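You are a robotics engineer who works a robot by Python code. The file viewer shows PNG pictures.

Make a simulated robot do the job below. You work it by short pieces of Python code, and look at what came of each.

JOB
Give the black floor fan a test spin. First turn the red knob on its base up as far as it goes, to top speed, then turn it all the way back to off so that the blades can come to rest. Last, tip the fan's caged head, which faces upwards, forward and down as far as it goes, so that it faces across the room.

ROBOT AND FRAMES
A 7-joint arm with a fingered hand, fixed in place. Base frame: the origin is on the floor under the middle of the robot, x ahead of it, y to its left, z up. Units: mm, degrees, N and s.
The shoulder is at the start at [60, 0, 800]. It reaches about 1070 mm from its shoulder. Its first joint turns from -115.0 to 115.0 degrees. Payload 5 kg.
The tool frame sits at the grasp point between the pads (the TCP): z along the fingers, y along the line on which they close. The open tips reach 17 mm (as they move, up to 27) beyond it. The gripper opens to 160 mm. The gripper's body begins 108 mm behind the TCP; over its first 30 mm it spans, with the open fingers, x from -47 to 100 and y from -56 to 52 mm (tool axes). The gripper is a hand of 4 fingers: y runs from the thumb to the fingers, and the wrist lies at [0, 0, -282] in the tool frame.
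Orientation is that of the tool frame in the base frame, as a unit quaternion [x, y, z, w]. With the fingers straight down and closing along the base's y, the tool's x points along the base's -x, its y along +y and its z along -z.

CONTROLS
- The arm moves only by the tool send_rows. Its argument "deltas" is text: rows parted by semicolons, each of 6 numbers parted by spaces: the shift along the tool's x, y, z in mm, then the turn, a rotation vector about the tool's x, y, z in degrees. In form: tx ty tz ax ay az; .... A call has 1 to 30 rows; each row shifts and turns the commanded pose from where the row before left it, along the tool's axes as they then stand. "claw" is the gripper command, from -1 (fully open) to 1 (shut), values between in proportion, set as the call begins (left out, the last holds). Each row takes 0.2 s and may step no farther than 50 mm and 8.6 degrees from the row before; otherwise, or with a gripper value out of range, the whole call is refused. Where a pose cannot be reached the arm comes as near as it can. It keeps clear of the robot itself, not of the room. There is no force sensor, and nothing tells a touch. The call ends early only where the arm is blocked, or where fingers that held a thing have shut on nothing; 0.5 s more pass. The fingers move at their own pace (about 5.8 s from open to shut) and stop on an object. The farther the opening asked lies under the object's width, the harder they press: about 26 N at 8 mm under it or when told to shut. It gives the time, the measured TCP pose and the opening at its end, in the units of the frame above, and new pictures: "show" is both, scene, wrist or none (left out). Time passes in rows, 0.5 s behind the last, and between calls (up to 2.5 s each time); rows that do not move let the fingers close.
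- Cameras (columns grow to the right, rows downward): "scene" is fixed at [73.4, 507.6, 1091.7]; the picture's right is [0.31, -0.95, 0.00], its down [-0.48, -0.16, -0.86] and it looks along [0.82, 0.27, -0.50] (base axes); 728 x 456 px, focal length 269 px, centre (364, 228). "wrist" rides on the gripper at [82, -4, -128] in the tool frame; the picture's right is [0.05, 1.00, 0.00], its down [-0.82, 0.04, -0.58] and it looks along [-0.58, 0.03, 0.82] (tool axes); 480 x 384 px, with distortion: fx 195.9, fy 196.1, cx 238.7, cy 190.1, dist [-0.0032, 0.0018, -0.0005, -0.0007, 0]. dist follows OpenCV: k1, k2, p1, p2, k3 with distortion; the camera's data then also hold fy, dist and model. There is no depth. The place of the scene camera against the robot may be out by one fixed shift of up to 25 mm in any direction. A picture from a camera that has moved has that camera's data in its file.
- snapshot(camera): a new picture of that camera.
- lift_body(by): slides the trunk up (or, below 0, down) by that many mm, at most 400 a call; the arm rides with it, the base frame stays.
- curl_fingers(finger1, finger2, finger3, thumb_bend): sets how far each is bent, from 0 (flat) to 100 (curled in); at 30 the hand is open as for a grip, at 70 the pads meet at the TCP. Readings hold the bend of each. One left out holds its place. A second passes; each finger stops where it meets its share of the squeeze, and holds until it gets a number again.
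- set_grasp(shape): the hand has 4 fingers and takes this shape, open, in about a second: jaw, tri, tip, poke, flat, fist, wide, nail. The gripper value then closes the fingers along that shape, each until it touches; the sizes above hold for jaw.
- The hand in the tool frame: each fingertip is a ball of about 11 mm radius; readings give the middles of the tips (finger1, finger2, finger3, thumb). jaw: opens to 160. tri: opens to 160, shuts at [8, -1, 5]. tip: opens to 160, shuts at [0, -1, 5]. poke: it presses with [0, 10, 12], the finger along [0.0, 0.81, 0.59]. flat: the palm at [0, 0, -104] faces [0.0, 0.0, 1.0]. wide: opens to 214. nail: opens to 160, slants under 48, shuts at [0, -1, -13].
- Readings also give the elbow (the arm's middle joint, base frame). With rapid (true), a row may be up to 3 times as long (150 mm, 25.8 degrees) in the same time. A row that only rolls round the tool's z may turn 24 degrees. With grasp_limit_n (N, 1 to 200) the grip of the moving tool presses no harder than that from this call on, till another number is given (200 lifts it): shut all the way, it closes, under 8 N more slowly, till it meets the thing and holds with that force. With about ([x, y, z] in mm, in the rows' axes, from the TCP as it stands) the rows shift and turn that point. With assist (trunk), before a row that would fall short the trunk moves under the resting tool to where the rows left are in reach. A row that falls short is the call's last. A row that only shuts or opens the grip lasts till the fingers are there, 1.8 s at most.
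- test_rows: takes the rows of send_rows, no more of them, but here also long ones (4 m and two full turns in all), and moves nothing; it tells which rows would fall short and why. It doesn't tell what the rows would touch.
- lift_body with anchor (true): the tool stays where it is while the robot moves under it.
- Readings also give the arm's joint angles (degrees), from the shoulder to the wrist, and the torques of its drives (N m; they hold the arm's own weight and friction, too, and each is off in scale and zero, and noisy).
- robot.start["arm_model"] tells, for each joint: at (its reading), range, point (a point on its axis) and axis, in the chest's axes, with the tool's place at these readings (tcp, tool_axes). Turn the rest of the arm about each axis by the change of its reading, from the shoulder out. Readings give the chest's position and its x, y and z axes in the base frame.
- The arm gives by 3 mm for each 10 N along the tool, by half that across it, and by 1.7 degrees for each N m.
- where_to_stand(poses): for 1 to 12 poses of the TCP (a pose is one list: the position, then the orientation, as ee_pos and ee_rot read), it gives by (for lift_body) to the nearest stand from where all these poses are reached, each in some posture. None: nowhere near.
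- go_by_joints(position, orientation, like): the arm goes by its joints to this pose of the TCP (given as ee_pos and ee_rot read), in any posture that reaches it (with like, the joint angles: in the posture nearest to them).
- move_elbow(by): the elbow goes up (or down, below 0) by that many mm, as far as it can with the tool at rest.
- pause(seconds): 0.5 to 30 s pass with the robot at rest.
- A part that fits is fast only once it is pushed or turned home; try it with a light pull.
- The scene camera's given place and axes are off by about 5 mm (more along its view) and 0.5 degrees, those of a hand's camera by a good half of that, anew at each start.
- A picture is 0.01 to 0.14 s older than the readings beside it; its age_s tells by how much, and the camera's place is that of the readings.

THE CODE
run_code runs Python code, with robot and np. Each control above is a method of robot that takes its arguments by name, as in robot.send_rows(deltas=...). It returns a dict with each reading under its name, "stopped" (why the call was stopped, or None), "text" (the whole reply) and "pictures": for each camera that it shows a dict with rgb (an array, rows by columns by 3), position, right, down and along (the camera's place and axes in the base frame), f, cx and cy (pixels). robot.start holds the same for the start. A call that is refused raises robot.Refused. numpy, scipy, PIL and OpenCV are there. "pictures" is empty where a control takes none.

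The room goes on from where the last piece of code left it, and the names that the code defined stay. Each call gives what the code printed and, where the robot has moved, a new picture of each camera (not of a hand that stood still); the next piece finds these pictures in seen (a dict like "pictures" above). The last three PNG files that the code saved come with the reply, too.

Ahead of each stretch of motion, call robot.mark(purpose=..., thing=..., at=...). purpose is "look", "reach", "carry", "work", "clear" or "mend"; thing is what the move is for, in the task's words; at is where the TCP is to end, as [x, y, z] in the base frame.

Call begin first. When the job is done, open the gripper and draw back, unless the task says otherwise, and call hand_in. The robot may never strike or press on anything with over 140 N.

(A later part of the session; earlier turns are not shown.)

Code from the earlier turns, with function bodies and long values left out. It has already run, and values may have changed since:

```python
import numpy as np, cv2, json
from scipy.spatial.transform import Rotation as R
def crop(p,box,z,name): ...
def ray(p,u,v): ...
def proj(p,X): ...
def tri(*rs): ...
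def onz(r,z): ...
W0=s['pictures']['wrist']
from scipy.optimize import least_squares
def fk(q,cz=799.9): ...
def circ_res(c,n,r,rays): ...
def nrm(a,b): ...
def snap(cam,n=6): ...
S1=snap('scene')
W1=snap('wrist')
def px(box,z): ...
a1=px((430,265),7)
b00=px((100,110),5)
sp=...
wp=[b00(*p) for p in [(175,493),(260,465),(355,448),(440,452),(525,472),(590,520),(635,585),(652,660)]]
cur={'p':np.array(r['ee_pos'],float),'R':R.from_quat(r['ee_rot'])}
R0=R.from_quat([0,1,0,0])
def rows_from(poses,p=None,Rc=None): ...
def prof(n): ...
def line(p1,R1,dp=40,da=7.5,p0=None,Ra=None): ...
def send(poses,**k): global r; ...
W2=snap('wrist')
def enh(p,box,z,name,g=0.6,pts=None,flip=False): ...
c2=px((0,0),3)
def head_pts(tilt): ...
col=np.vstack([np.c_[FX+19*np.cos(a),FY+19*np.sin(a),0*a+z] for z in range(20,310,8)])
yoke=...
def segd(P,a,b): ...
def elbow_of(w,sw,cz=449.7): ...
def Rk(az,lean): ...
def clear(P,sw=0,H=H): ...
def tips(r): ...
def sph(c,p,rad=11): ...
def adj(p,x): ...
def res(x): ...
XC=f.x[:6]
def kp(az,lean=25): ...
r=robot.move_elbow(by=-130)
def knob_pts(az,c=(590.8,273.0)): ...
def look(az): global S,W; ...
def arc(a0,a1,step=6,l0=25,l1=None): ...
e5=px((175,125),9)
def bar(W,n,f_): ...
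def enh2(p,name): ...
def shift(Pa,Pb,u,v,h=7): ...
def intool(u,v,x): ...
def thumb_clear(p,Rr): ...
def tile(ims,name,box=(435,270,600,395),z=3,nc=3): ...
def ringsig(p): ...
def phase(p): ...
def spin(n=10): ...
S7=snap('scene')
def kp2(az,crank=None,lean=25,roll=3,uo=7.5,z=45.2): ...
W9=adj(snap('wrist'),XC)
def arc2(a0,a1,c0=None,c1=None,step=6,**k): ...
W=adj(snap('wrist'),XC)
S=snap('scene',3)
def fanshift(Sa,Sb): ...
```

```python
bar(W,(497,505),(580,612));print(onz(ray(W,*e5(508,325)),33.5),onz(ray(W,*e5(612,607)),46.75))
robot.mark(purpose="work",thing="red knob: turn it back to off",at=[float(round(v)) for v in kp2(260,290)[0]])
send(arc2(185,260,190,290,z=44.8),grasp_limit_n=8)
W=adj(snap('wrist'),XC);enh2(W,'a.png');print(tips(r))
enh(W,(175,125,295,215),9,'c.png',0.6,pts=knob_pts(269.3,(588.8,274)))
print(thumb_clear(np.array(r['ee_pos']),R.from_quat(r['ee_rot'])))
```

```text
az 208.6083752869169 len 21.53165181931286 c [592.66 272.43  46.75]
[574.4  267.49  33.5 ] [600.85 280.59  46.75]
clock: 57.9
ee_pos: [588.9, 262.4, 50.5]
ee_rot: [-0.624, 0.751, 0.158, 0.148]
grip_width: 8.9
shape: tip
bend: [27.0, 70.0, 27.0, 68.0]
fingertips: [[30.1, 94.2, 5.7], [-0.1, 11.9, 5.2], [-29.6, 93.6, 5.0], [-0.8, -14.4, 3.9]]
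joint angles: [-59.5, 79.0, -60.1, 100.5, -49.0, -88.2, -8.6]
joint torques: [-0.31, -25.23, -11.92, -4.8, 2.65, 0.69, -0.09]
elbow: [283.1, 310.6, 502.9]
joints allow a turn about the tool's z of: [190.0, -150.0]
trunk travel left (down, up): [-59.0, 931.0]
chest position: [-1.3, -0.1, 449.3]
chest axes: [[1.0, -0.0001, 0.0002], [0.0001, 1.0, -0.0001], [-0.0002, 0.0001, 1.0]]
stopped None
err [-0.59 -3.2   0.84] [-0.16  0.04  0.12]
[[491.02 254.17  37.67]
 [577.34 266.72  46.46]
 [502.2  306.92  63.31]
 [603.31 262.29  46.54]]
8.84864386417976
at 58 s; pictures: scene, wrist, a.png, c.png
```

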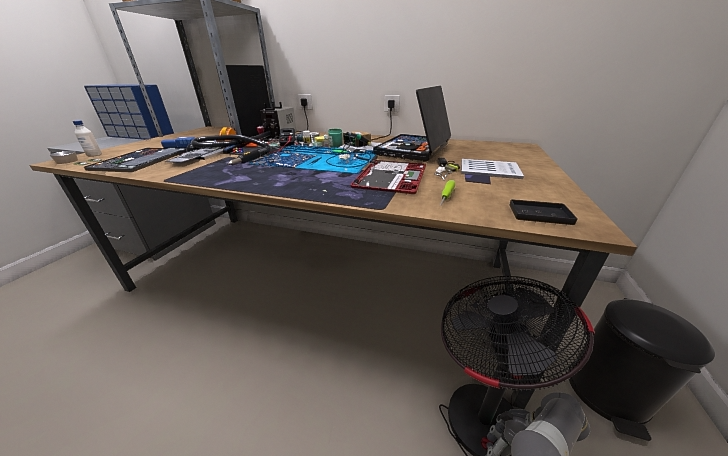

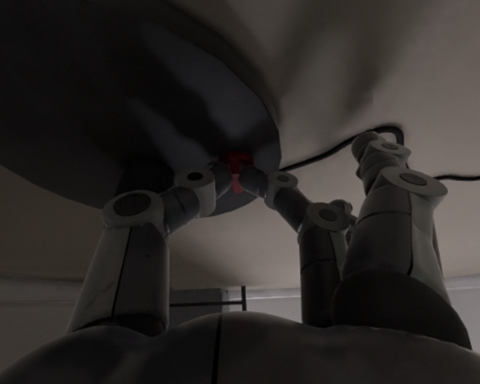

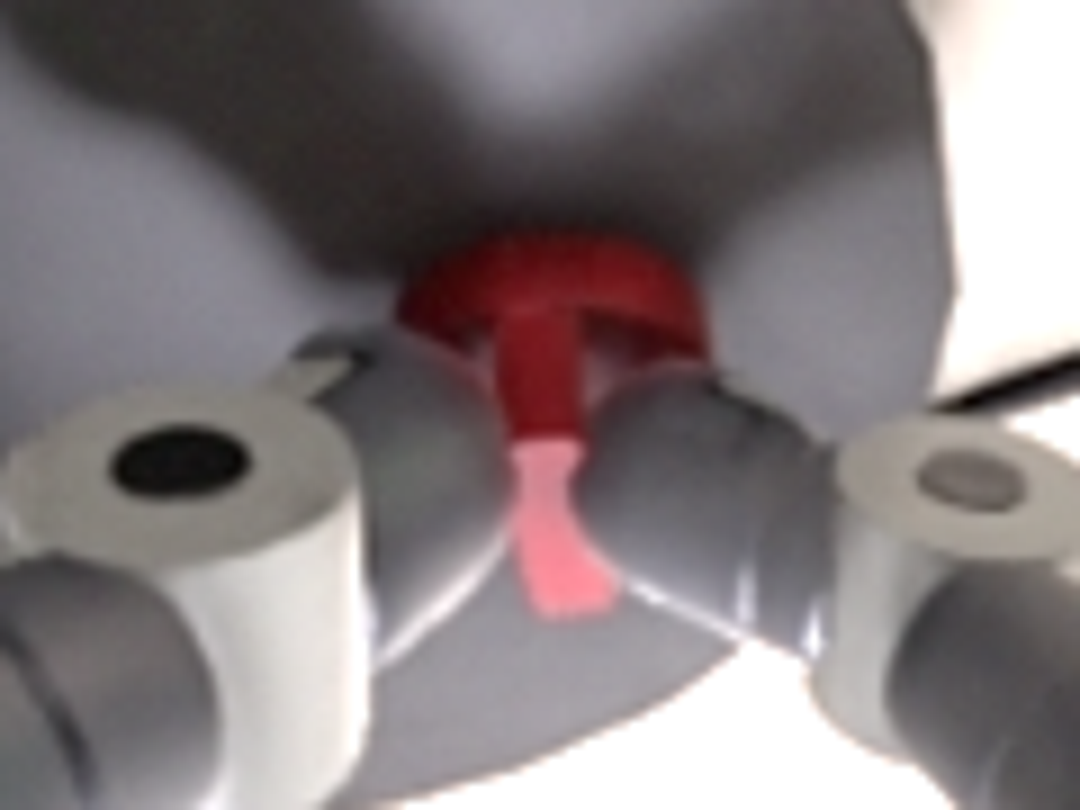

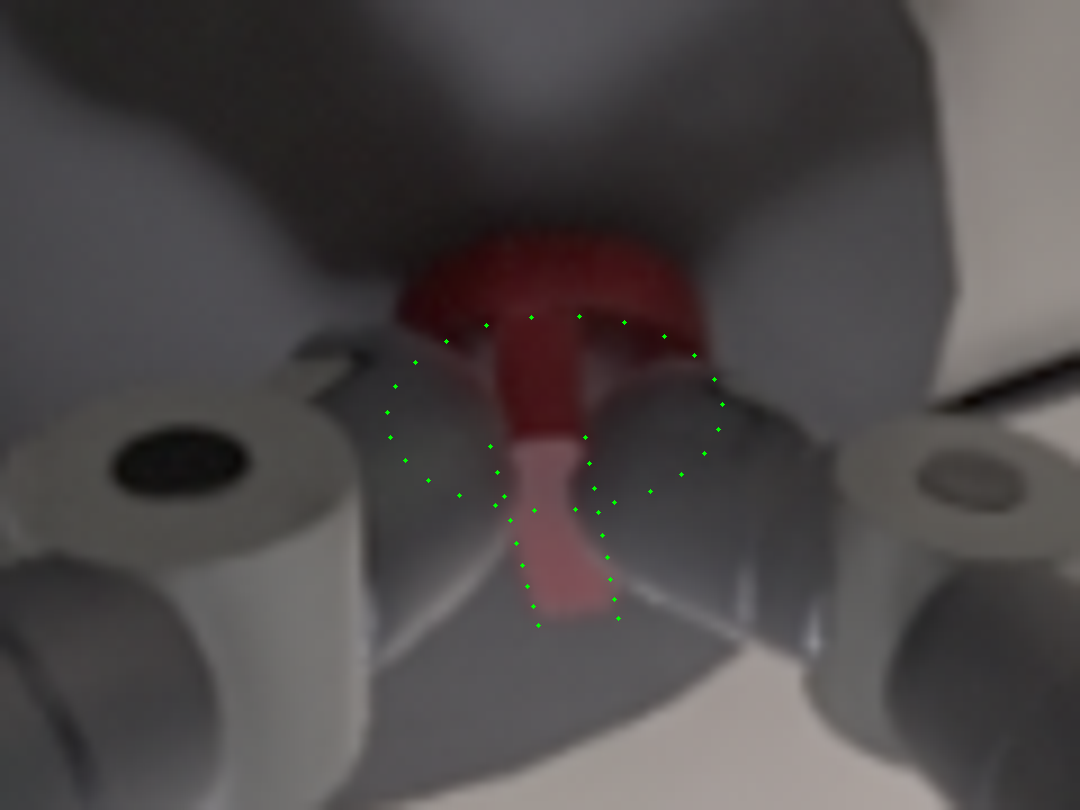

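```python
C0,C1,C2=[adj(w,XC) for w in (W0,W1,W2)]
cap=tri(ray(C2,*c2(681,682)),ray(C0,*b00(295,497)))[0];clip=tri(ray(C2,*c2(835,926)),ray(C0,*b00(355,448)));print(cap,clip)
def hf(t):
    t=np.radians(t);return np.array([1.,0,0]),np.array([0,np.cos(t),-np.sin(t)]),np.array([0,np.sin(t),np.cos(t)])
PV0=np.array([669.7,273.1,395.5]);s2=px((440,385),12)
def res(x):
    Sx=adj(S1,x);ex,e,n=hf(x[6]);o=[]
    o+=list(proj(Sx,cap)[0]-a1(610,750))+list(proj(Sx,clip[0])[0]-a1(490,832))+list(proj(Sx,[590.7,273,36])[0]-(440+568/12,390+635/12))
    o+=[v*.5 for v in circ_res(PV0+x[7]*n,n,x[8],[ray(Sx,*p) for p in sp]+[ray(C0,*p) for p in wp]+[ray(C2,*c2(*p)) for p in [(835,926),(900,880),(955,845)]])]
    o+=[v*.4 for v in circ_res(np.array([669.7,273.2,24.4]),nrm(0,0),118,[ray(Sx,*s2(*p)) for p in [(270,0),(170,85),(115,220),(765,150),(900,290),(985,510)]])]
    o+=list(proj(Sx,PV0+x[9]*n)[0]-a1(512,277))+list((proj(C0,PV0+x[9]*n)[0]-b00(350,845))*.5)
    o+=list(x[:3]/.5*.5)+list(x[3:6]/15*.5)
    return o
f=least_squares(res,[0,0,0,0,0,0,23,98,172,150]);print(f.x,f.cost);XS=f.x[:6];T0,HR,RR,HH=f.x[6:]
Sx=adj(S1,XS);ex,e,n=hf(T0)
for pts in [[(805,330),(600,552),(255,280)],[(885,340),(600,632),(197,320)],[(978,370),(610,692),(150,370)],[(1035,430),(610,752),(118,420)]]:
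    g=least_squares(lambda y:circ_res(PV0+y[0]*n,n,y[1],[ray(Sx,*a1(*p)) for p in pts]),[130,120]);print(g.x,g.cost)
a=np.radians(np.arange(0,360,4))
def ring(rr,h,t,pv=PV0):
    ex,e,n=hf(t);return pv+h*n+rr*(np.cos(a)[:,None]*ex+np.sin(a)[:,None]*e)
enh(Sx,(430,265,610,415),8,'a.png',0.55,pts=np.vstack([ring(RR,HR,T0),ring(38,HH,T0)]))
enh(C0,(125,190,240,310),10,'b.png',0.5,pts=np.vstack([ring(RR,HR,T0),ring(38,HH,T0)]))
```

```text
[599.74 272.85 395.53] (array([501.63, 340.08, 473.3 ]), [np.float64(0.5922457773170215), np.float64(0.5922457773169574)])
[  0.23  -0.29   0.67   1.48  12.25  27.43  21.85  97.94 170.48 167.04] 17.043400397948446
[138.45  95.72] 13.907344686506224
[127.61 117.63] 9.061791102159068
[123.9  137.07] 0.4748661424589249
[115.   150.73] 1.8958982739617596
at 58 s; pictures: a.png, b.png
```

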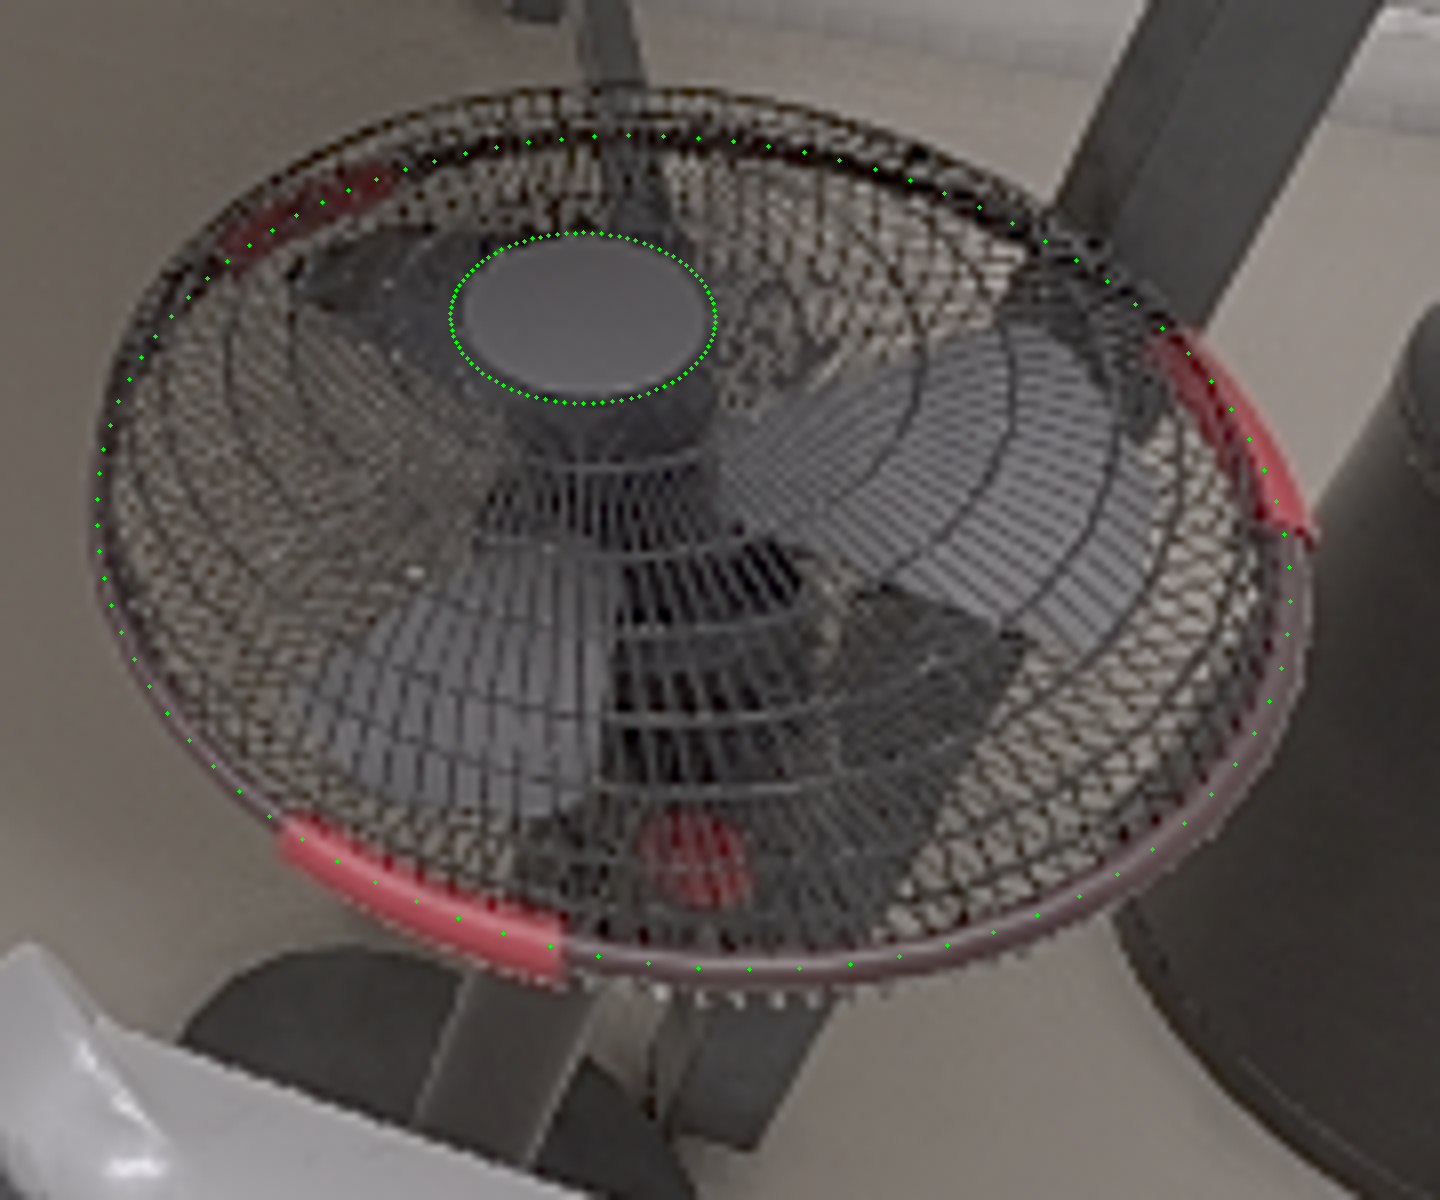

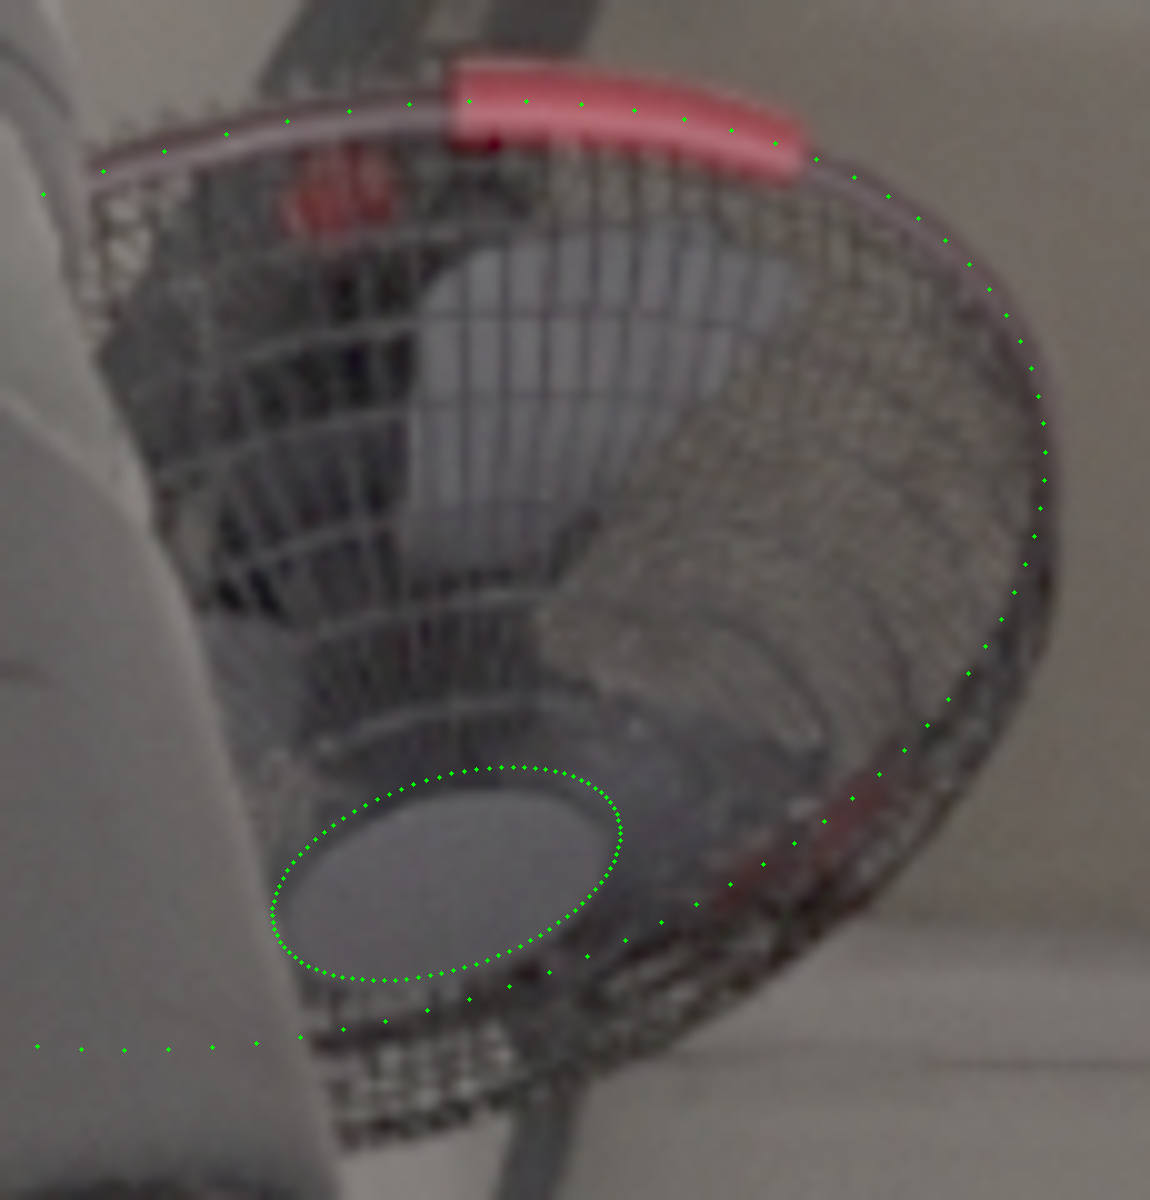

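```python
prs=[]
for pts in [[(805,330),(570,487)],[(885,340),(600,552),(255,280)],[(978,370),(600,632),(197,320)],[(1035,430),(610,692),(150,370)],[(1098,500),(610,758),(118,420)]]:
    g=least_squares(lambda y:circ_res(PV0+y[0]*n,n,y[1],[ray(Sx,*a1(*p)) for p in pts]),[130,120]);print(g.x,g.cost);prs.append(g.x)
enh(Sx,(430,265,610,415),8,'a.png',0.55,pts=np.vstack([ring(b_,a_,T0) for a_,b_ in prs]))
for uv in [(430,224),(632,250),(33,168)]:print(onz(ray(Sx,*uv),740))
print(tri(ray(C2,*c2(1310,752)),ray(C2,*c2(1310,752))+np.array([[0,0,0],[0,0,1e-3]]))[0]*0, onz(ray(C2,*c2(528,160)),0),onz(ray(C2,*c2(575,162)),0))
```

```text
[160.19  90.28] 6.564186307637882e-24
[142.12 103.43] 16.7175436195861
[133.51 125.97] 25.195968687500837
[127.38 141.84] 13.747933348122332
[117.48 157.13] 15.149899070777359
[693.13 539.83 740.  ]
[701.19 127.22 740.  ]
[ 703.77 2165.81  740.  ]
[0. 0. 0.] [757.93 130.7    0.  ] [756.68 169.3    0.  ]
at 58 s; pictures: a.png
```

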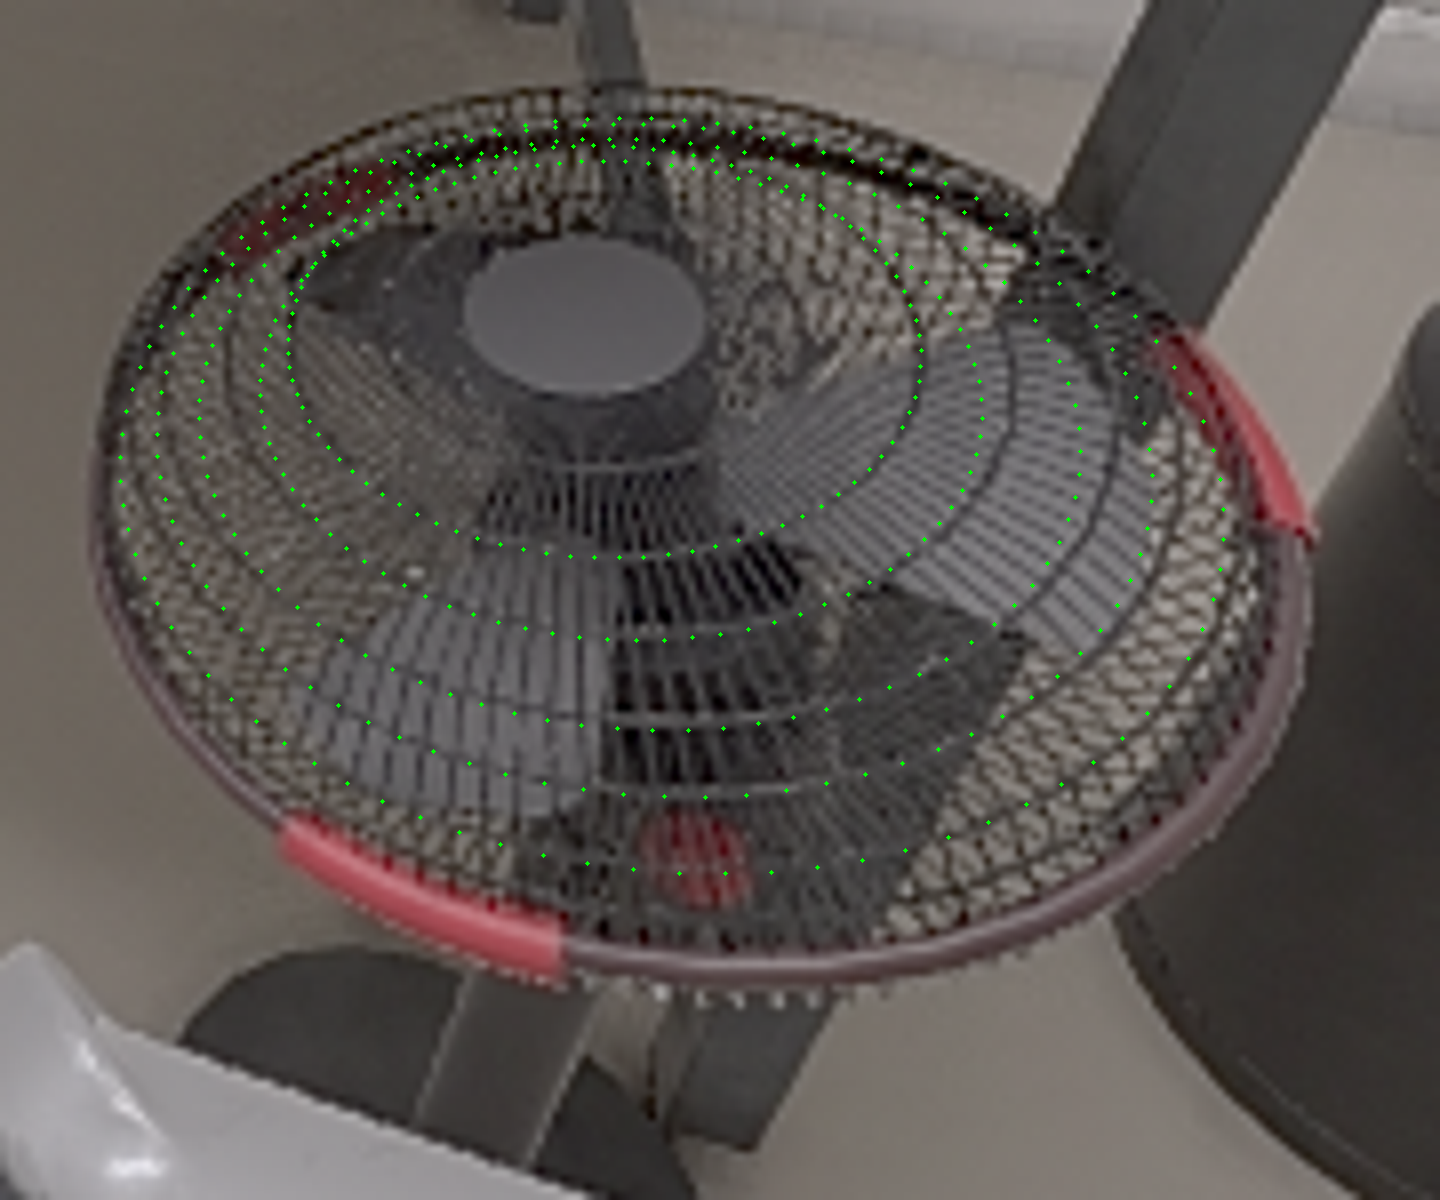

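```python
for pts in [[(885,340),(600,552),(197,320)],[(978,370),(600,632),(150,370)],[(1035,430),(610,692),(118,420)],[(1098,500),(610,758)]]:
    g=least_squares(lambda y:circ_res(PV0+y[0]*n,n,y[1],[ray(Sx,*a1(*p)) for p in pts]),[130,120]);print(g.x,g.cost)
PV=np.array([668.3,273.5,395.5])
PROF=[(0,167),(35,167),(62,164),(90,160),(101,158),(112,155),(122,152),(133,148),(141,143),(148,138),(161,124),(170,110),(179,98),(170,86),(161,72),(148,58),(133,50),(112,44),(90,40),(60,38),(48,20),(48,-10),(48,-42)]
def head_pts(t): return np.vstack([ring(rr,h,t,PV) for rr,h in PROF])
TH=np.array([0,-68,4.])
def hp(t,dh=0,beta=32,re=97,dx=-12):
    Rr=R.from_euler('x',-(t+10),degrees=True)*R.from_euler('y',-(90-beta),degrees=True)*R0
    ex,e,n=hf(t);return PV+dx*ex+re*e+(171.5+dh)*n-Rr.apply(TH),Rr
segs=[([0,-68,4],[0,-72,-52],14),([0,-72,-52],[0,-45,-108],18),([0,66,6],[0,72,-55],12),([30,125,-15],[30,45,-108],14),([-30,125,-15],[-30,45,-108],14),([0,0,-150],[0,0,-282],62),([82,-4,-128],[50,0,-160],26)]
def clear(P,t=None,pr=True):
    F=np.vstack([head_pts(T0 if t is None else t),yoke,col])
    for p,Rr in P:
        w=p+Rr.apply([0,0,-282])
        print(p.round(),w.round(),'D',round(np.linalg.norm(w-[60,0,450])),'fore',[round(segd(F,w,elbow_of(w,sw))-50) for sw in(0,55)],'hand',[round(segd(F,p+Rr.apply(a_),p+Rr.apply(b_))-r_) for a_,b_,r_ in segs])
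from scipy.interpolate import CubicSpline
from scipy.spatial.transform import RotationSpline
def spline(wps,dp=36,da=7):
    ps=np.array([w[0] for w in wps],float);Rs=R.concatenate([w[1] for w in wps])
    d=np.maximum(np.linalg.norm(np.diff(ps,axis=0),axis=1)/dp,np.degrees((Rs[:-1].inv()*Rs[1:]).magnitude())/da)
    k=np.r_[0,np.cumsum(d)];cs=CubicSpline(k,ps,bc_type='natural');rs=RotationSpline(k,Rs)
    u=np.linspace(0,k[-1],600);pp=cs(u);rr=rs(u)
    L=np.r_[0,np.cumsum(np.maximum(np.linalg.norm(np.diff(pp,axis=0),axis=1)/dp,np.degrees((rr[:-1].inv()*rr[1:]).magnitude())/da))]
    n=1
    while np.diff(np.r_[0,prof(n)]).max()*L[-1]>1:n+=1
    uu=np.interp(prof(n)*L[-1],L,u);return [(cs(x),rs(x)) for x in uu]
p1=cur['p']+[-0.8,-2.6,0.8];R1=cur['R']
REL=[(p1,R1),(p1+[0,0,.3],R1),(p1+[0,0,1],R1),(p1+[0,-1,5],R1),(p1+[-1,-3,14],R1),(p1+[-7,-4,26],R1),(p1+[-16,-3,36],R1)]
OUT=spline([REL[-1],([500,315,170],Rk(225,36)),([470,450,340],R.from_euler('x',-12,degrees=True)*Rk(192,52)),([510,500,485],hp(T0-5)[1]),(hp(T0,32)[0]+[-50,0,0],hp(T0)[1]),hp(T0,14)])
print(len(OUT));clear(OUT)
print(robot.test_rows(deltas=rows_from(OUT[::2]+[hp(t) for t in (22,35,50,60,70,80,90,100,108)]))['text'])
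for t in (22,60,90,105): clear([hp(t)],t)
```

```text
[155.39 111.89] 0.039019068624294204
[146.7  134.02] 0.5862097229297349
[140.18 149.56] 0.031249489669223255
[134.28 166.92] 4.23567648278686e-26
22
[567. 263.  92.] [551. 141. 346.] D 521 fore [59, 52] hand [11, 24, 137, 143, 115, 36, 124]
[554. 268. 103.] [523. 143. 353.] D 494 fore [67, 64] hand [23, 36, 148, 156, 119, 44, 128]
[540. 276. 117.] [488. 148. 362.] D 461 fore [79, 79] hand [39, 53, 162, 163, 125, 56, 136]
[526. 286. 132.] [453. 157. 372.] D 431 fore [90, 95] hand [55, 71, 174, 172, 132, 69, 148]
[513. 298. 148.] [419. 172. 383.] D 404 fore [101, 108] hand [71, 88, 187, 182, 141, 84, 162]
[501. 313. 168.] [386. 195. 397.] D 384 fore [111, 115] hand [86, 101, 194, 193, 153, 102, 177]
[491. 333. 190.] [355. 226. 413.] D 373 fore [120, 121] hand [101, 100, 200, 204, 156, 103, 192]
[484. 357. 216.] [326. 265. 431.] D 376 fore [128, 128] hand [104, 102, 200, 200, 146, 101, 186]
[478. 380. 243.] [302. 306. 450.] D 390 fore [140, 140] hand [101, 110, 188, 192, 140, 97, 180]
[474. 403. 270.] [283. 347. 470.] D 414 fore [158, 158] hand [103, 113, 179, 185, 134, 93, 175]
[472. 424. 299.] [268. 388. 491.] D 442 fore [180, 180] hand [99, 95, 170, 180, 134, 93, 173]
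[470. 444. 329.] [256. 428. 512.] D 474 fore [204, 204] hand [82, 79, 157, 178, 141, 101, 175]
[470. 461. 361.] [247. 464. 534.] D 508 fore [229, 229] hand [61, 64, 144, 180, 153, 113, 180]
[472. 475. 394.] [242. 498. 556.] D 540 fore [254, 254] hand [40, 59, 133, 183, 166, 128, 181]
[477. 486. 427.] [243. 527. 579.] D 573 fore [274, 274] hand [26, 67, 125, 183, 174, 143, 179]
[490. 495. 459.] [252. 552. 600.] D 603 fore [287, 288] hand [36, 80, 118, 176, 176, 154, 174]
[512. 500. 487.] [273. 568. 620.] D 630 fore [287, 289] hand [39, 85, 111, 163, 172, 154, 162]
[543. 502. 505.] [303. 576. 634.] D 652 fore [274, 278] hand [39, 82, 103, 147, 164, 145, 143]
[577. 500. 514.] [338. 578. 642.] D 670 fore [256, 260] hand [39, 75, 91, 130, 154, 129, 122]
[613. 497. 512.] [374. 576. 639.] D 683 fore [231, 235] hand [30, 63, 78, 114, 141, 108, 95]
[640. 493. 503.] [401. 572. 630.] D 690 fore [208, 213] hand [19, 49, 69, 101, 131, 89, 72]
[653. 491. 497.] [414. 570. 624.] D 693 fore [197, 201] hand [13, 41, 66, 95, 125, 79, 61]
every row is in reach
fingertips at the last pose, as now bent (base frame): [[641.0, 307.0, 119.0], [657.0, 368.0, 180.0], [673.0, 352.0, 95.0], [655.0, 381.0, 202.0]]
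[653. 486. 484.] [414. 566. 611.] D 686 fore [188, 191] hand [0, 28, 58, 87, 116, 68, 54]
[653. 496. 334.] [414. 636. 385.] D 731 fore [154, 186] hand [0, 28, 58, 87, 116, 68, 54]
[653. 435. 231.] [414. 582. 205.] D 724 fore [128, 182] hand [0, 28, 58, 87, 116, 68, 54]
[653. 387. 195.] [414. 523. 132.] D 707 fore [116, 182] hand [0, 28, 53, 32, 60, 68, 54]
at 60 s; pictures: scene, wrist
```

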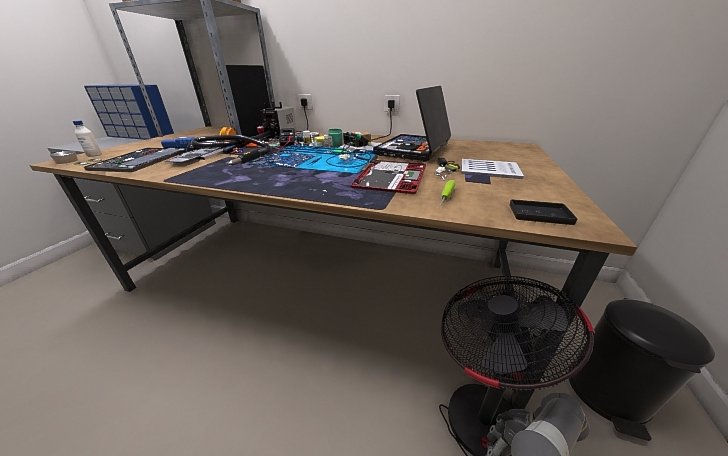

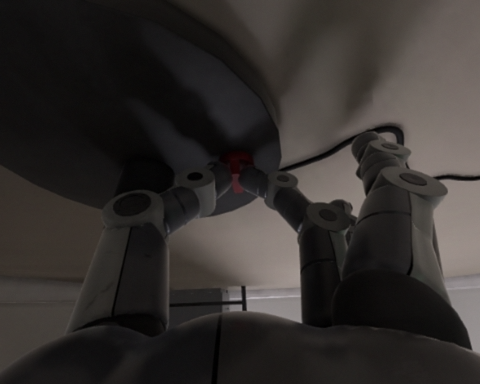

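```python
robot.mark(purpose="clear",thing="red knob",at=[float(round(v)) for v in REL[-1][0]])
send(REL,claw=0.77,grasp_limit_n=200)
W=adj(snap('wrist'),XC);enh(W,(160,105,280,195),9,'a.png',0.6,pts=knob_pts(269.3,(588.5,274.3)))
spin(5)
PROF=[(0,167),(35,167),(62,164),(90,160),(101,158),(112,155.4),(123,151.5),(134,147),(150,140),(167,134),(170,115),(179,98),(170,81),(167,62),(150,56),(133,50),(112,44),(90,40),(60,38),(48,20),(48,-10),(48,-42)]
OUT=spline([REL[-1],([497,315,170],Rk(225,36)),([458,455,345],R.from_euler('x',-12,degrees=True)*Rk(192,52)),([505,508,490],hp(T0-5)[1]),(hp(T0,34)[0]+[-55,0,0],hp(T0)[1]),hp(T0,16)])
print(len(OUT));clear(OUT)
```

```text
clock: 61.7
ee_pos: [573.6, 259.2, 86.3]
ee_rot: [-0.624, 0.75, 0.156, 0.151]
grip_width: 18.8
shape: tip
bend: [2.0, 65.0, 2.0, 65.0]
fingertips: [[30.1, 123.3, -13.3], [0.2, 19.5, 6.7], [-30.1, 124.1, -13.3], [0.1, -22.0, 3.7]]
joint angles: [-61.9, 74.5, -62.1, 105.7, -51.0, -89.3, -9.3]
joint torques: [1.33, -24.34, -12.76, -3.54, 0.82, -0.3, 0.08]
elbow: [271.5, 314.7, 534.1]
joints allow a turn about the tool's z of: [190.0, -180.0]
trunk travel left (down, up): [-59.0, 931.0]
chest position: [-1.2, 0.0, 449.3]
chest axes: [[1.0, -0.0001, -0.0001], [0.0001, 1.0, -0.0002], [0.0001, 0.0002, 1.0]]
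stopped None
err [ 0.91 -0.8  -0.16] [-0.1  -0.37  0.1 ]
[(0.073, 44.3), (0.073, 44.2), (0.073, 44.4), (0.073, 44.0), (0.073, 44.0)]
[0.0, 0.01, 0.01, 0.034, 0.012]
23
[567. 263.  92.] [551. 141. 346.] D 522 fore [48, 41] hand [11, 24, 137, 143, 115, 36, 124]
[555. 268. 102.] [523. 143. 353.] D 495 fore [56, 52] hand [23, 35, 147, 156, 118, 43, 128]
[540. 276. 116.] [489. 148. 362.] D 462 fore [67, 68] hand [38, 52, 161, 163, 124, 55, 136]
[526. 285. 130.] [455. 157. 371.] D 432 fore [79, 83] hand [54, 70, 174, 172, 132, 68, 147]
[513. 296. 146.] [422. 171. 382.] D 406 fore [91, 96] hand [70, 87, 187, 182, 142, 84, 161]
[500. 311. 165.] [388. 191. 395.] D 384 fore [103, 105] hand [86, 103, 195, 194, 154, 92, 178]
[488. 329. 186.] [355. 220. 410.] D 371 fore [116, 116] hand [103, 103, 202, 206, 152, 95, 188]
[478. 352. 211.] [325. 257. 428.] D 369 fore [131, 131] hand [109, 107, 195, 195, 141, 95, 180]
[471. 374. 237.] [300. 295. 446.] D 380 fore [144, 144] hand [108, 115, 185, 188, 136, 93, 176]
[465. 397. 263.] [279. 335. 466.] D 400 fore [162, 162] hand [110, 114, 178, 185, 139, 96, 176]
[461. 418. 290.] [262. 374. 485.] D 427 fore [182, 182] hand [102, 98, 172, 187, 142, 101, 181]
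[459. 438. 318.] [249. 413. 506.] D 458 fore [205, 205] hand [85, 81, 164, 188, 148, 107, 184]
[458. 457. 348.] [240. 450. 527.] D 490 fore [229, 229] hand [67, 75, 157, 189, 158, 118, 189]
[459. 473. 379.] [234. 484. 548.] D 524 fore [252, 252] hand [53, 70, 148, 193, 171, 132, 192]
[463. 487. 411.] [232. 516. 570.] D 557 fore [270, 270] hand [40, 72, 140, 195, 182, 147, 191]
[472. 498. 443.] [237. 544. 591.] D 589 fore [284, 285] hand [40, 81, 134, 193, 187, 155, 189]
[488. 506. 473.] [250. 566. 611.] D 618 fore [289, 291] hand [38, 83, 128, 184, 184, 158, 182]
[514. 508. 496.] [274. 578. 628.] D 642 fore [282, 286] hand [42, 84, 114, 168, 174, 151, 166]
[545. 506. 511.] [306. 581. 639.] D 659 fore [266, 270] hand [46, 84, 97, 148, 159, 138, 141]
[579. 501. 517.] [340. 580. 644.] D 672 fore [245, 250] hand [41, 77, 81, 127, 145, 120, 113]
[614. 497. 513.] [374. 576. 640.] D 683 fore [220, 225] hand [31, 63, 68, 107, 131, 100, 84]
[640. 494. 504.] [401. 573. 631.] D 691 fore [199, 204] hand [20, 50, 59, 93, 120, 83, 62]
[653. 492. 499.] [414. 571. 626.] D 694 fore [188, 193] hand [15, 43, 57, 87, 115, 75, 52]
at 62 s; pictures: scene, wrist, a.png
```

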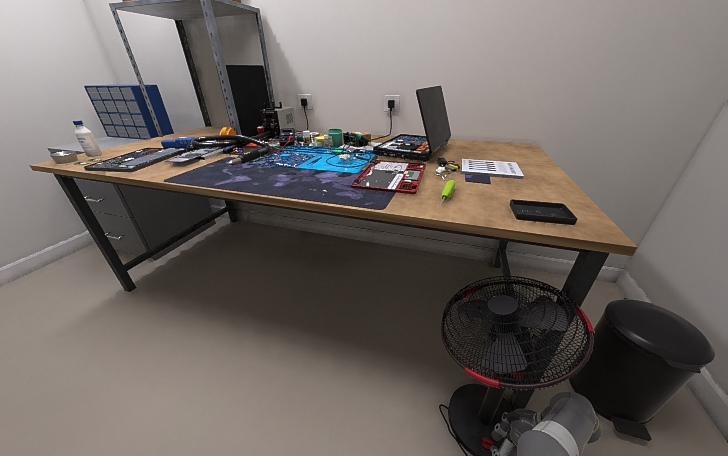

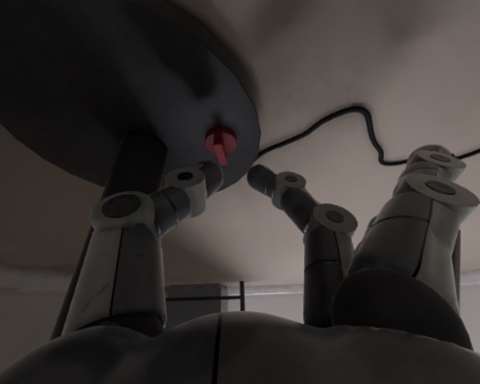

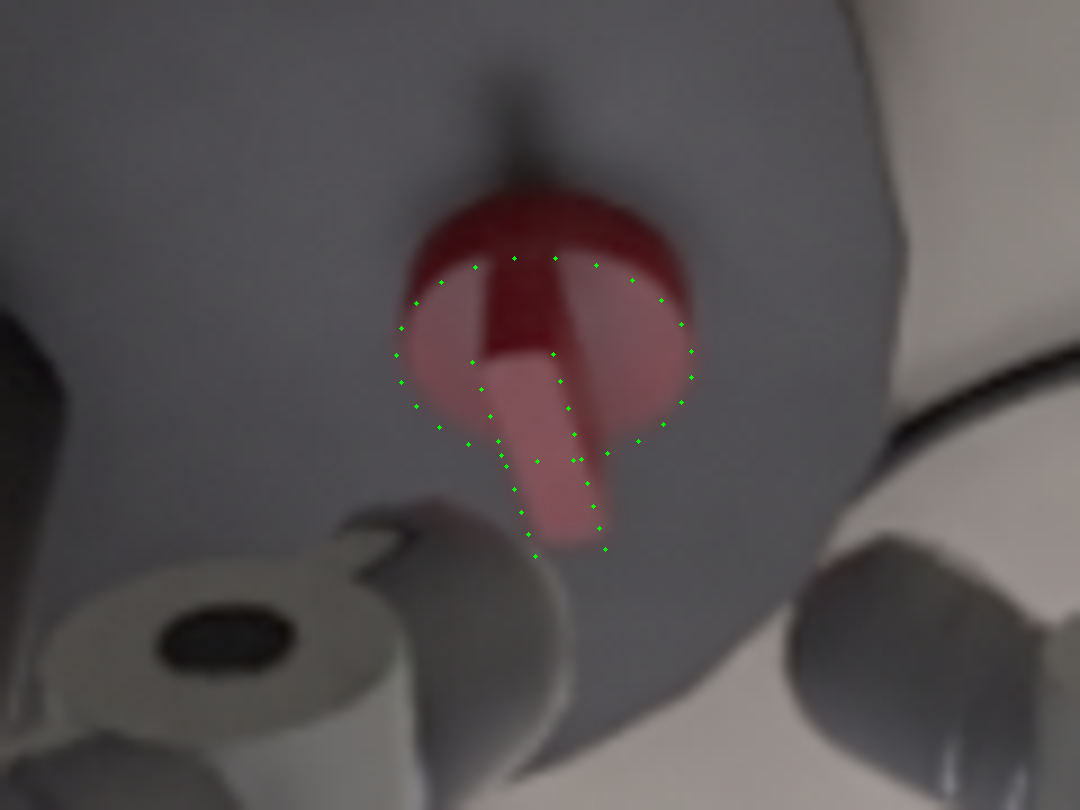

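```python
robot.mark(purpose="reach",thing="fan's caged head",at=[float(round(v)) for v in OUT[-1][0]])
send(OUT,claw=-0.375)
W=adj(snap('wrist',3),XC);S=adj(snap('scene',3),XS);print(tips(r))
enh(W,(0,0,480,384),3,'a.png',0.55,pts=np.vstack([ring(RR,HR,T0,PV),ring(112,155.4,T0,PV),ring(150,140,T0,PV)]))
enh(S,(360,240,620,456),5,'b.png',0.55,pts=np.vstack([ring(RR,HR,T0,PV),tips(r)]))
```

```text
clock: 69.8
ee_pos: [652.4, 490.7, 500.0]
ee_rot: [-0.136, 0.84, -0.238, 0.468]
grip_width: 108.6
shape: tip
bend: [2.0, 43.0, 2.0, 43.0]
fingertips: [[30.1, 123.3, -13.3], [-0.3, 65.2, 6.1], [-30.1, 124.1, -13.3], [-0.5, -67.1, 3.7]]
joint angles: [-38.0, 45.8, 36.6, 67.7, -121.6, 100.9, -53.0]
joint torques: [1.16, -29.88, 6.42, -10.61, -2.5, -0.59, -0.01]
elbow: [282.6, 203.8, 696.5]
joints allow a turn about the tool's z of: [240.0, -120.0]
trunk travel left (down, up): [-59.0, 931.0]
chest position: [-1.2, 0.0, 449.3]
chest axes: [[1.0, 0.0, 0.0], [0.0, 1.0, -0.0003], [0.0, 0.0003, 1.0]]
stopped None
err [-0.51 -1.5   0.66] [ 0.03 -0.12  0.46]
[[624.58 585.51 419.23]
 [657.38 544.57 463.1 ]
 [656.17 613.36 462.25]
 [656.2  432.9  534.08]]
at 70 s; pictures: scene, wrist, a.png, b.png
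```

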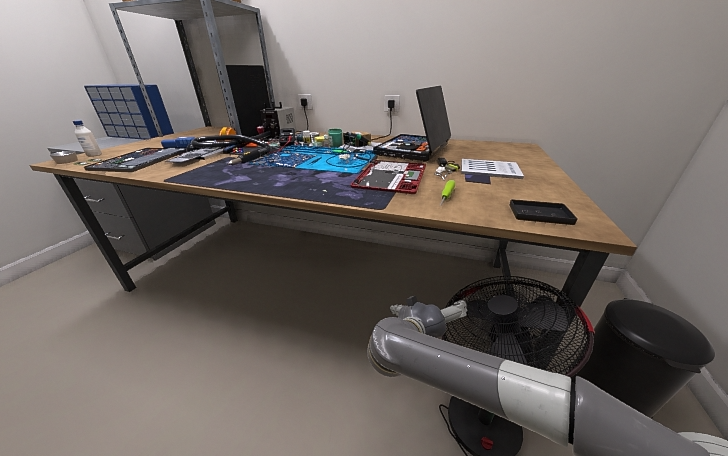

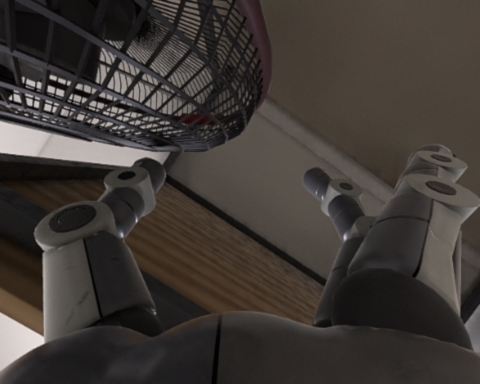

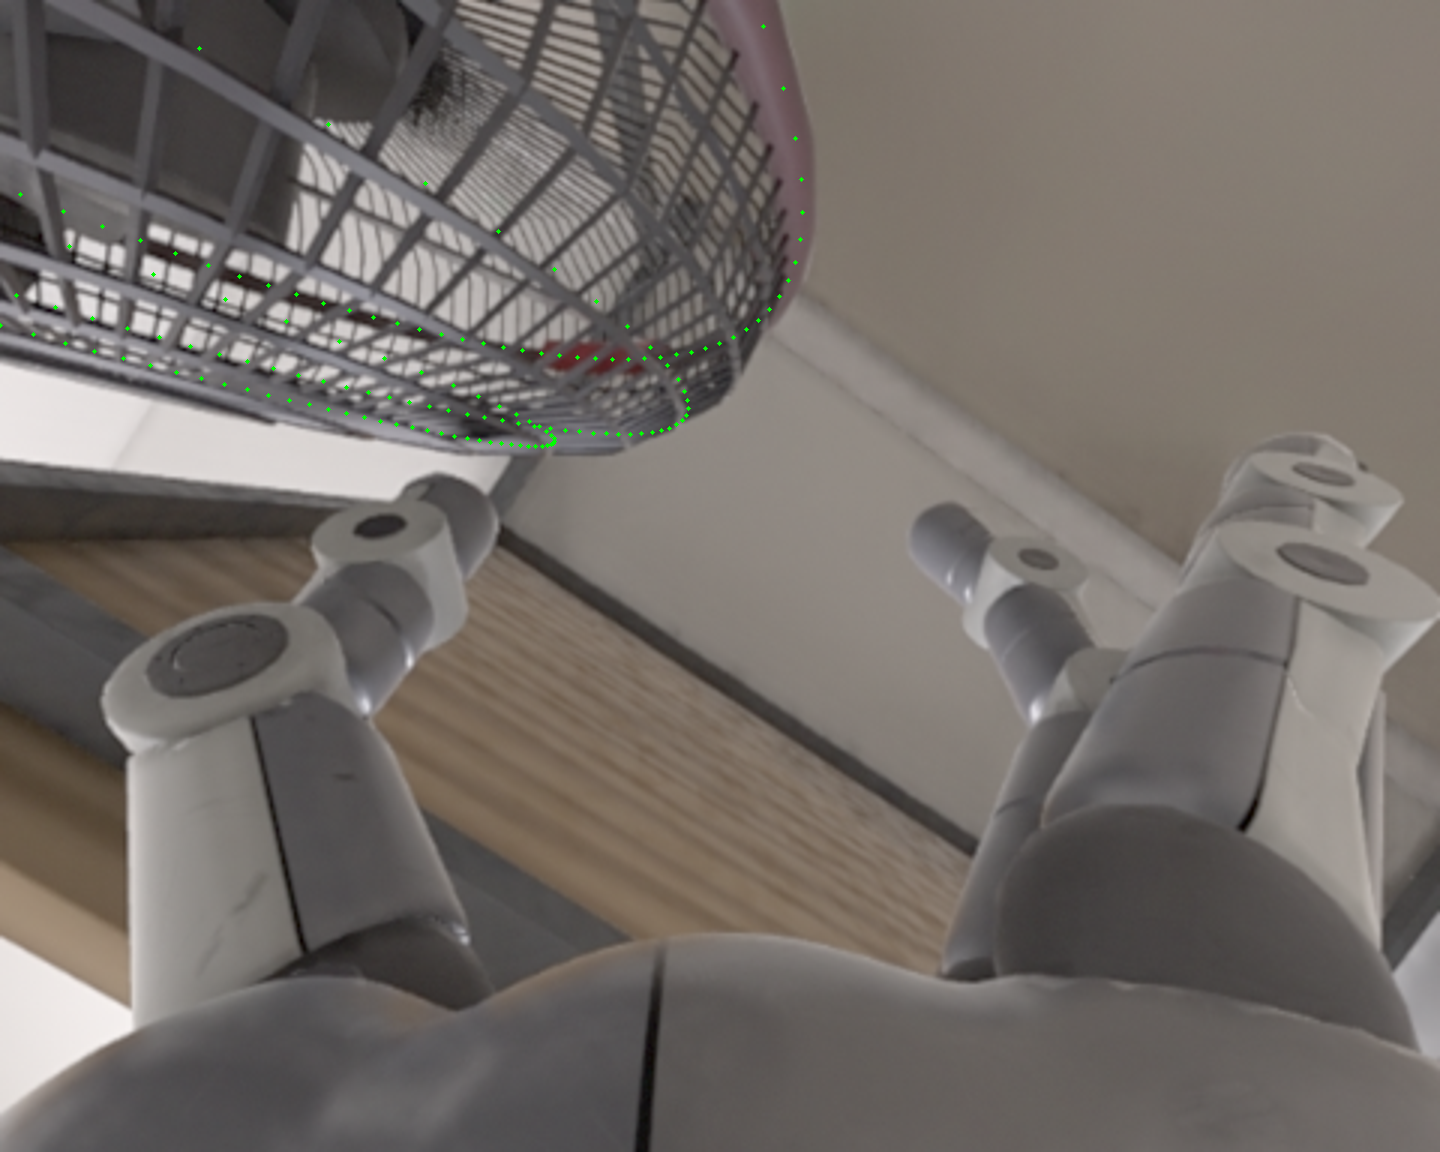

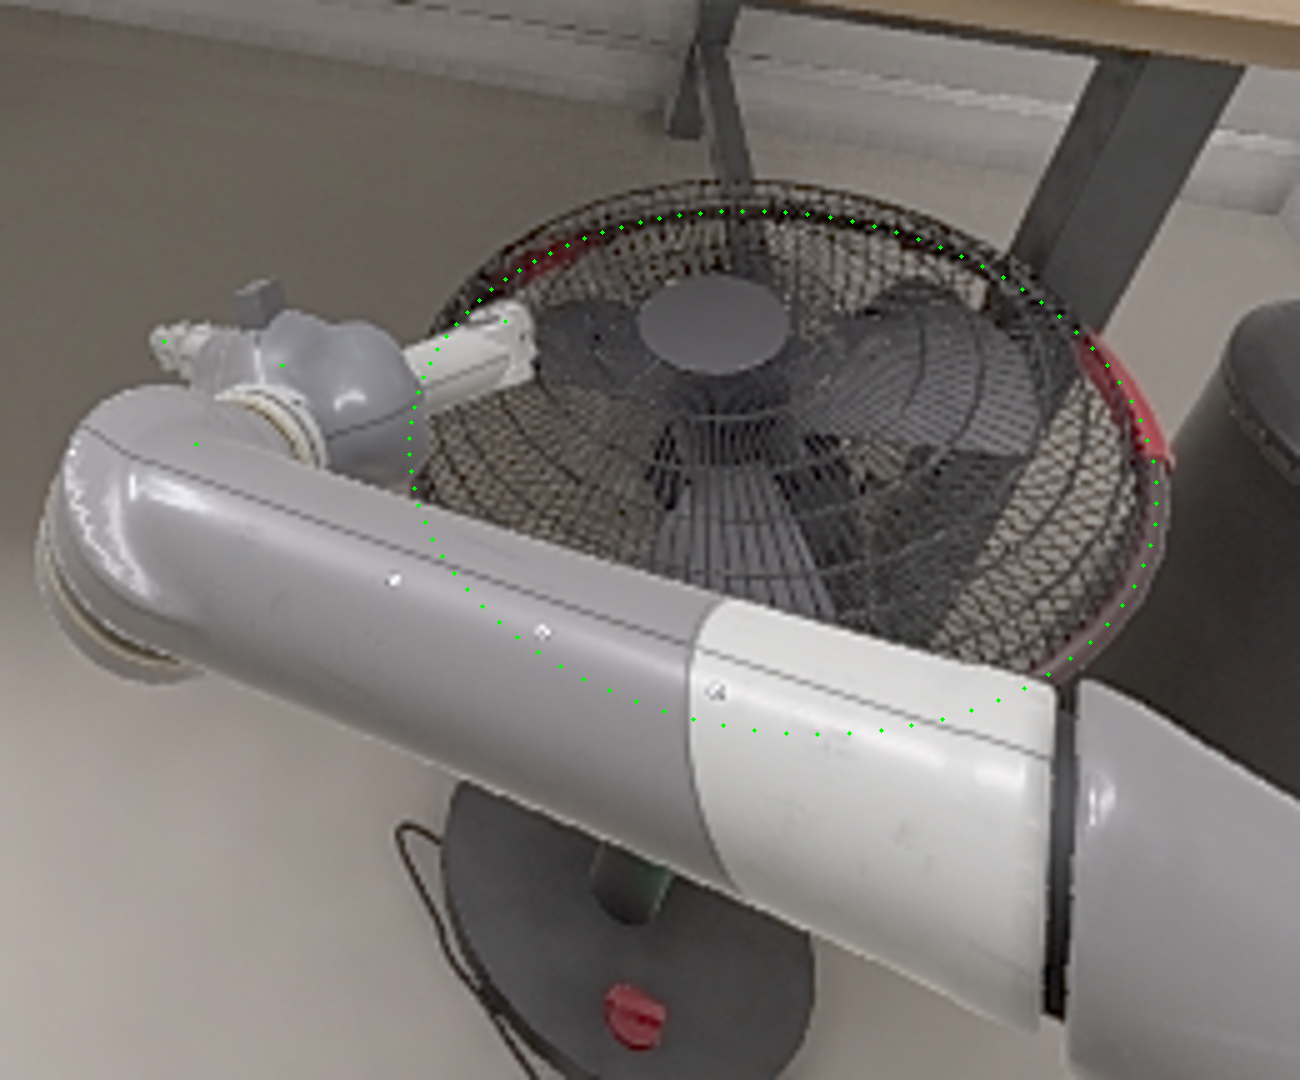

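```python
Wref,Sref=W,S
def redblobs(p,box):
    g=np.asarray(p['rgb'],float);m=((g[...,0]-g[...,1]>22)&(g[...,0]>1.9*g[...,1])).astype(np.uint8)
    mm=np.zeros_like(m);mm[box[1]:box[3],box[0]:box[2]]=m[box[1]:box[3],box[0]:box[2]]
    k,lab,st,cen=cv2.connectedComponentsWithStats(cv2.dilate(mm,np.ones((3,3),np.uint8)));o=[]
    for i in range(1,k):
        w=np.clip(g[...,0]-g[...,1]-10,0,40)*(lab==i);yy,xx=np.indices(w.shape)
        if st[i,4]>30:o.append((round((w*xx).sum()/w.sum()+.5,2),round((w*yy).sum()/w.sum()+.5,2),int(st[i,4])))
    return np.array(o)
print(redblobs(S,(380,260,620,456)))
def harc(t0,t1,step=4.5,d0=-2,d1=-2):
    n=1
    while np.diff(np.r_[0,prof(n)]).max()*abs(t1-t0)>step:n+=1
    return [hp(t0+(t1-t0)*x,d0+(d1-d0)*x,re=100) for x in prof(n)]
def hlook(t):
    global W,S
    W=adj(snap('wrist',3),XC);S=adj(snap('scene',3),XS);print(tips(r));print(redblobs(S,(380,260,620,456)))
    enh(W,(0,0,480,300),3,'a.png',0.55,pts=np.vstack([ring(RR,HR,t,PV),ring(150,140,t,PV)]))
    enh(S,(360,240,620,456),5,'b.png',0.55,pts=np.vstack([ring(RR,HR,t,PV),ring(35,HH,t,PV)]))
P=[hp(T0,12,re=98),hp(T0,5,re=99),hp(T0+.5,0,re=100)]+harc(T0+.5,50)
robot.mark(purpose="work",thing="fan's caged head: tip it forward and down",at=[float(round(v)) for v in P[-1][0]])
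send(P);hlook(50)
```

```text
[[469.89 292.36  35.  ]
 [586.17 320.44 240.  ]
 [487.   443.22 161.  ]]
clock: 72.5
ee_pos: [651.0, 506.6, 373.5]
ee_rot: [-0.248, 0.749, -0.446, 0.423]
grip_width: 108.2
shape: tip
bend: [2.0, 43.0, 2.0, 43.0]
fingertips: [[30.1, 123.3, -13.3], [-0.3, 65.2, 6.1], [-30.1, 124.1, -13.3], [-0.9, -64.9, 5.5]]
joint angles: [-52.1, 63.5, 19.1, 56.5, -128.6, 110.1, -72.0]
joint torques: [8.85, -29.61, 1.64, -9.37, 1.2, 2.1, 0.58]
elbow: [272.7, 292.5, 590.4]
joints allow a turn about the tool's z of: [250.0, -100.0]
trunk travel left (down, up): [-59.0, 931.0]
chest position: [-1.2, -0.1, 449.8]
chest axes: [[1.0, 0.0003, 0.0004], [-0.0003, 1.0, -0.0002], [-0.0004, 0.0002, 1.0]]
stopped None
err [-1.91  3.14  3.48] [-1.36 -0.64  0.46]
[[624.72 549.26 256.13]
 [656.75 535.28 314.91]
 [655.99 594.71 280.25]
 [655.79 473.64 429.48]]
[[550.4  301.31 285.  ]
 [516.82 372.65  72.  ]
 [469.17 388.82 299.  ]]
at 72 s; pictures: scene, wrist, a.png, b.png
```

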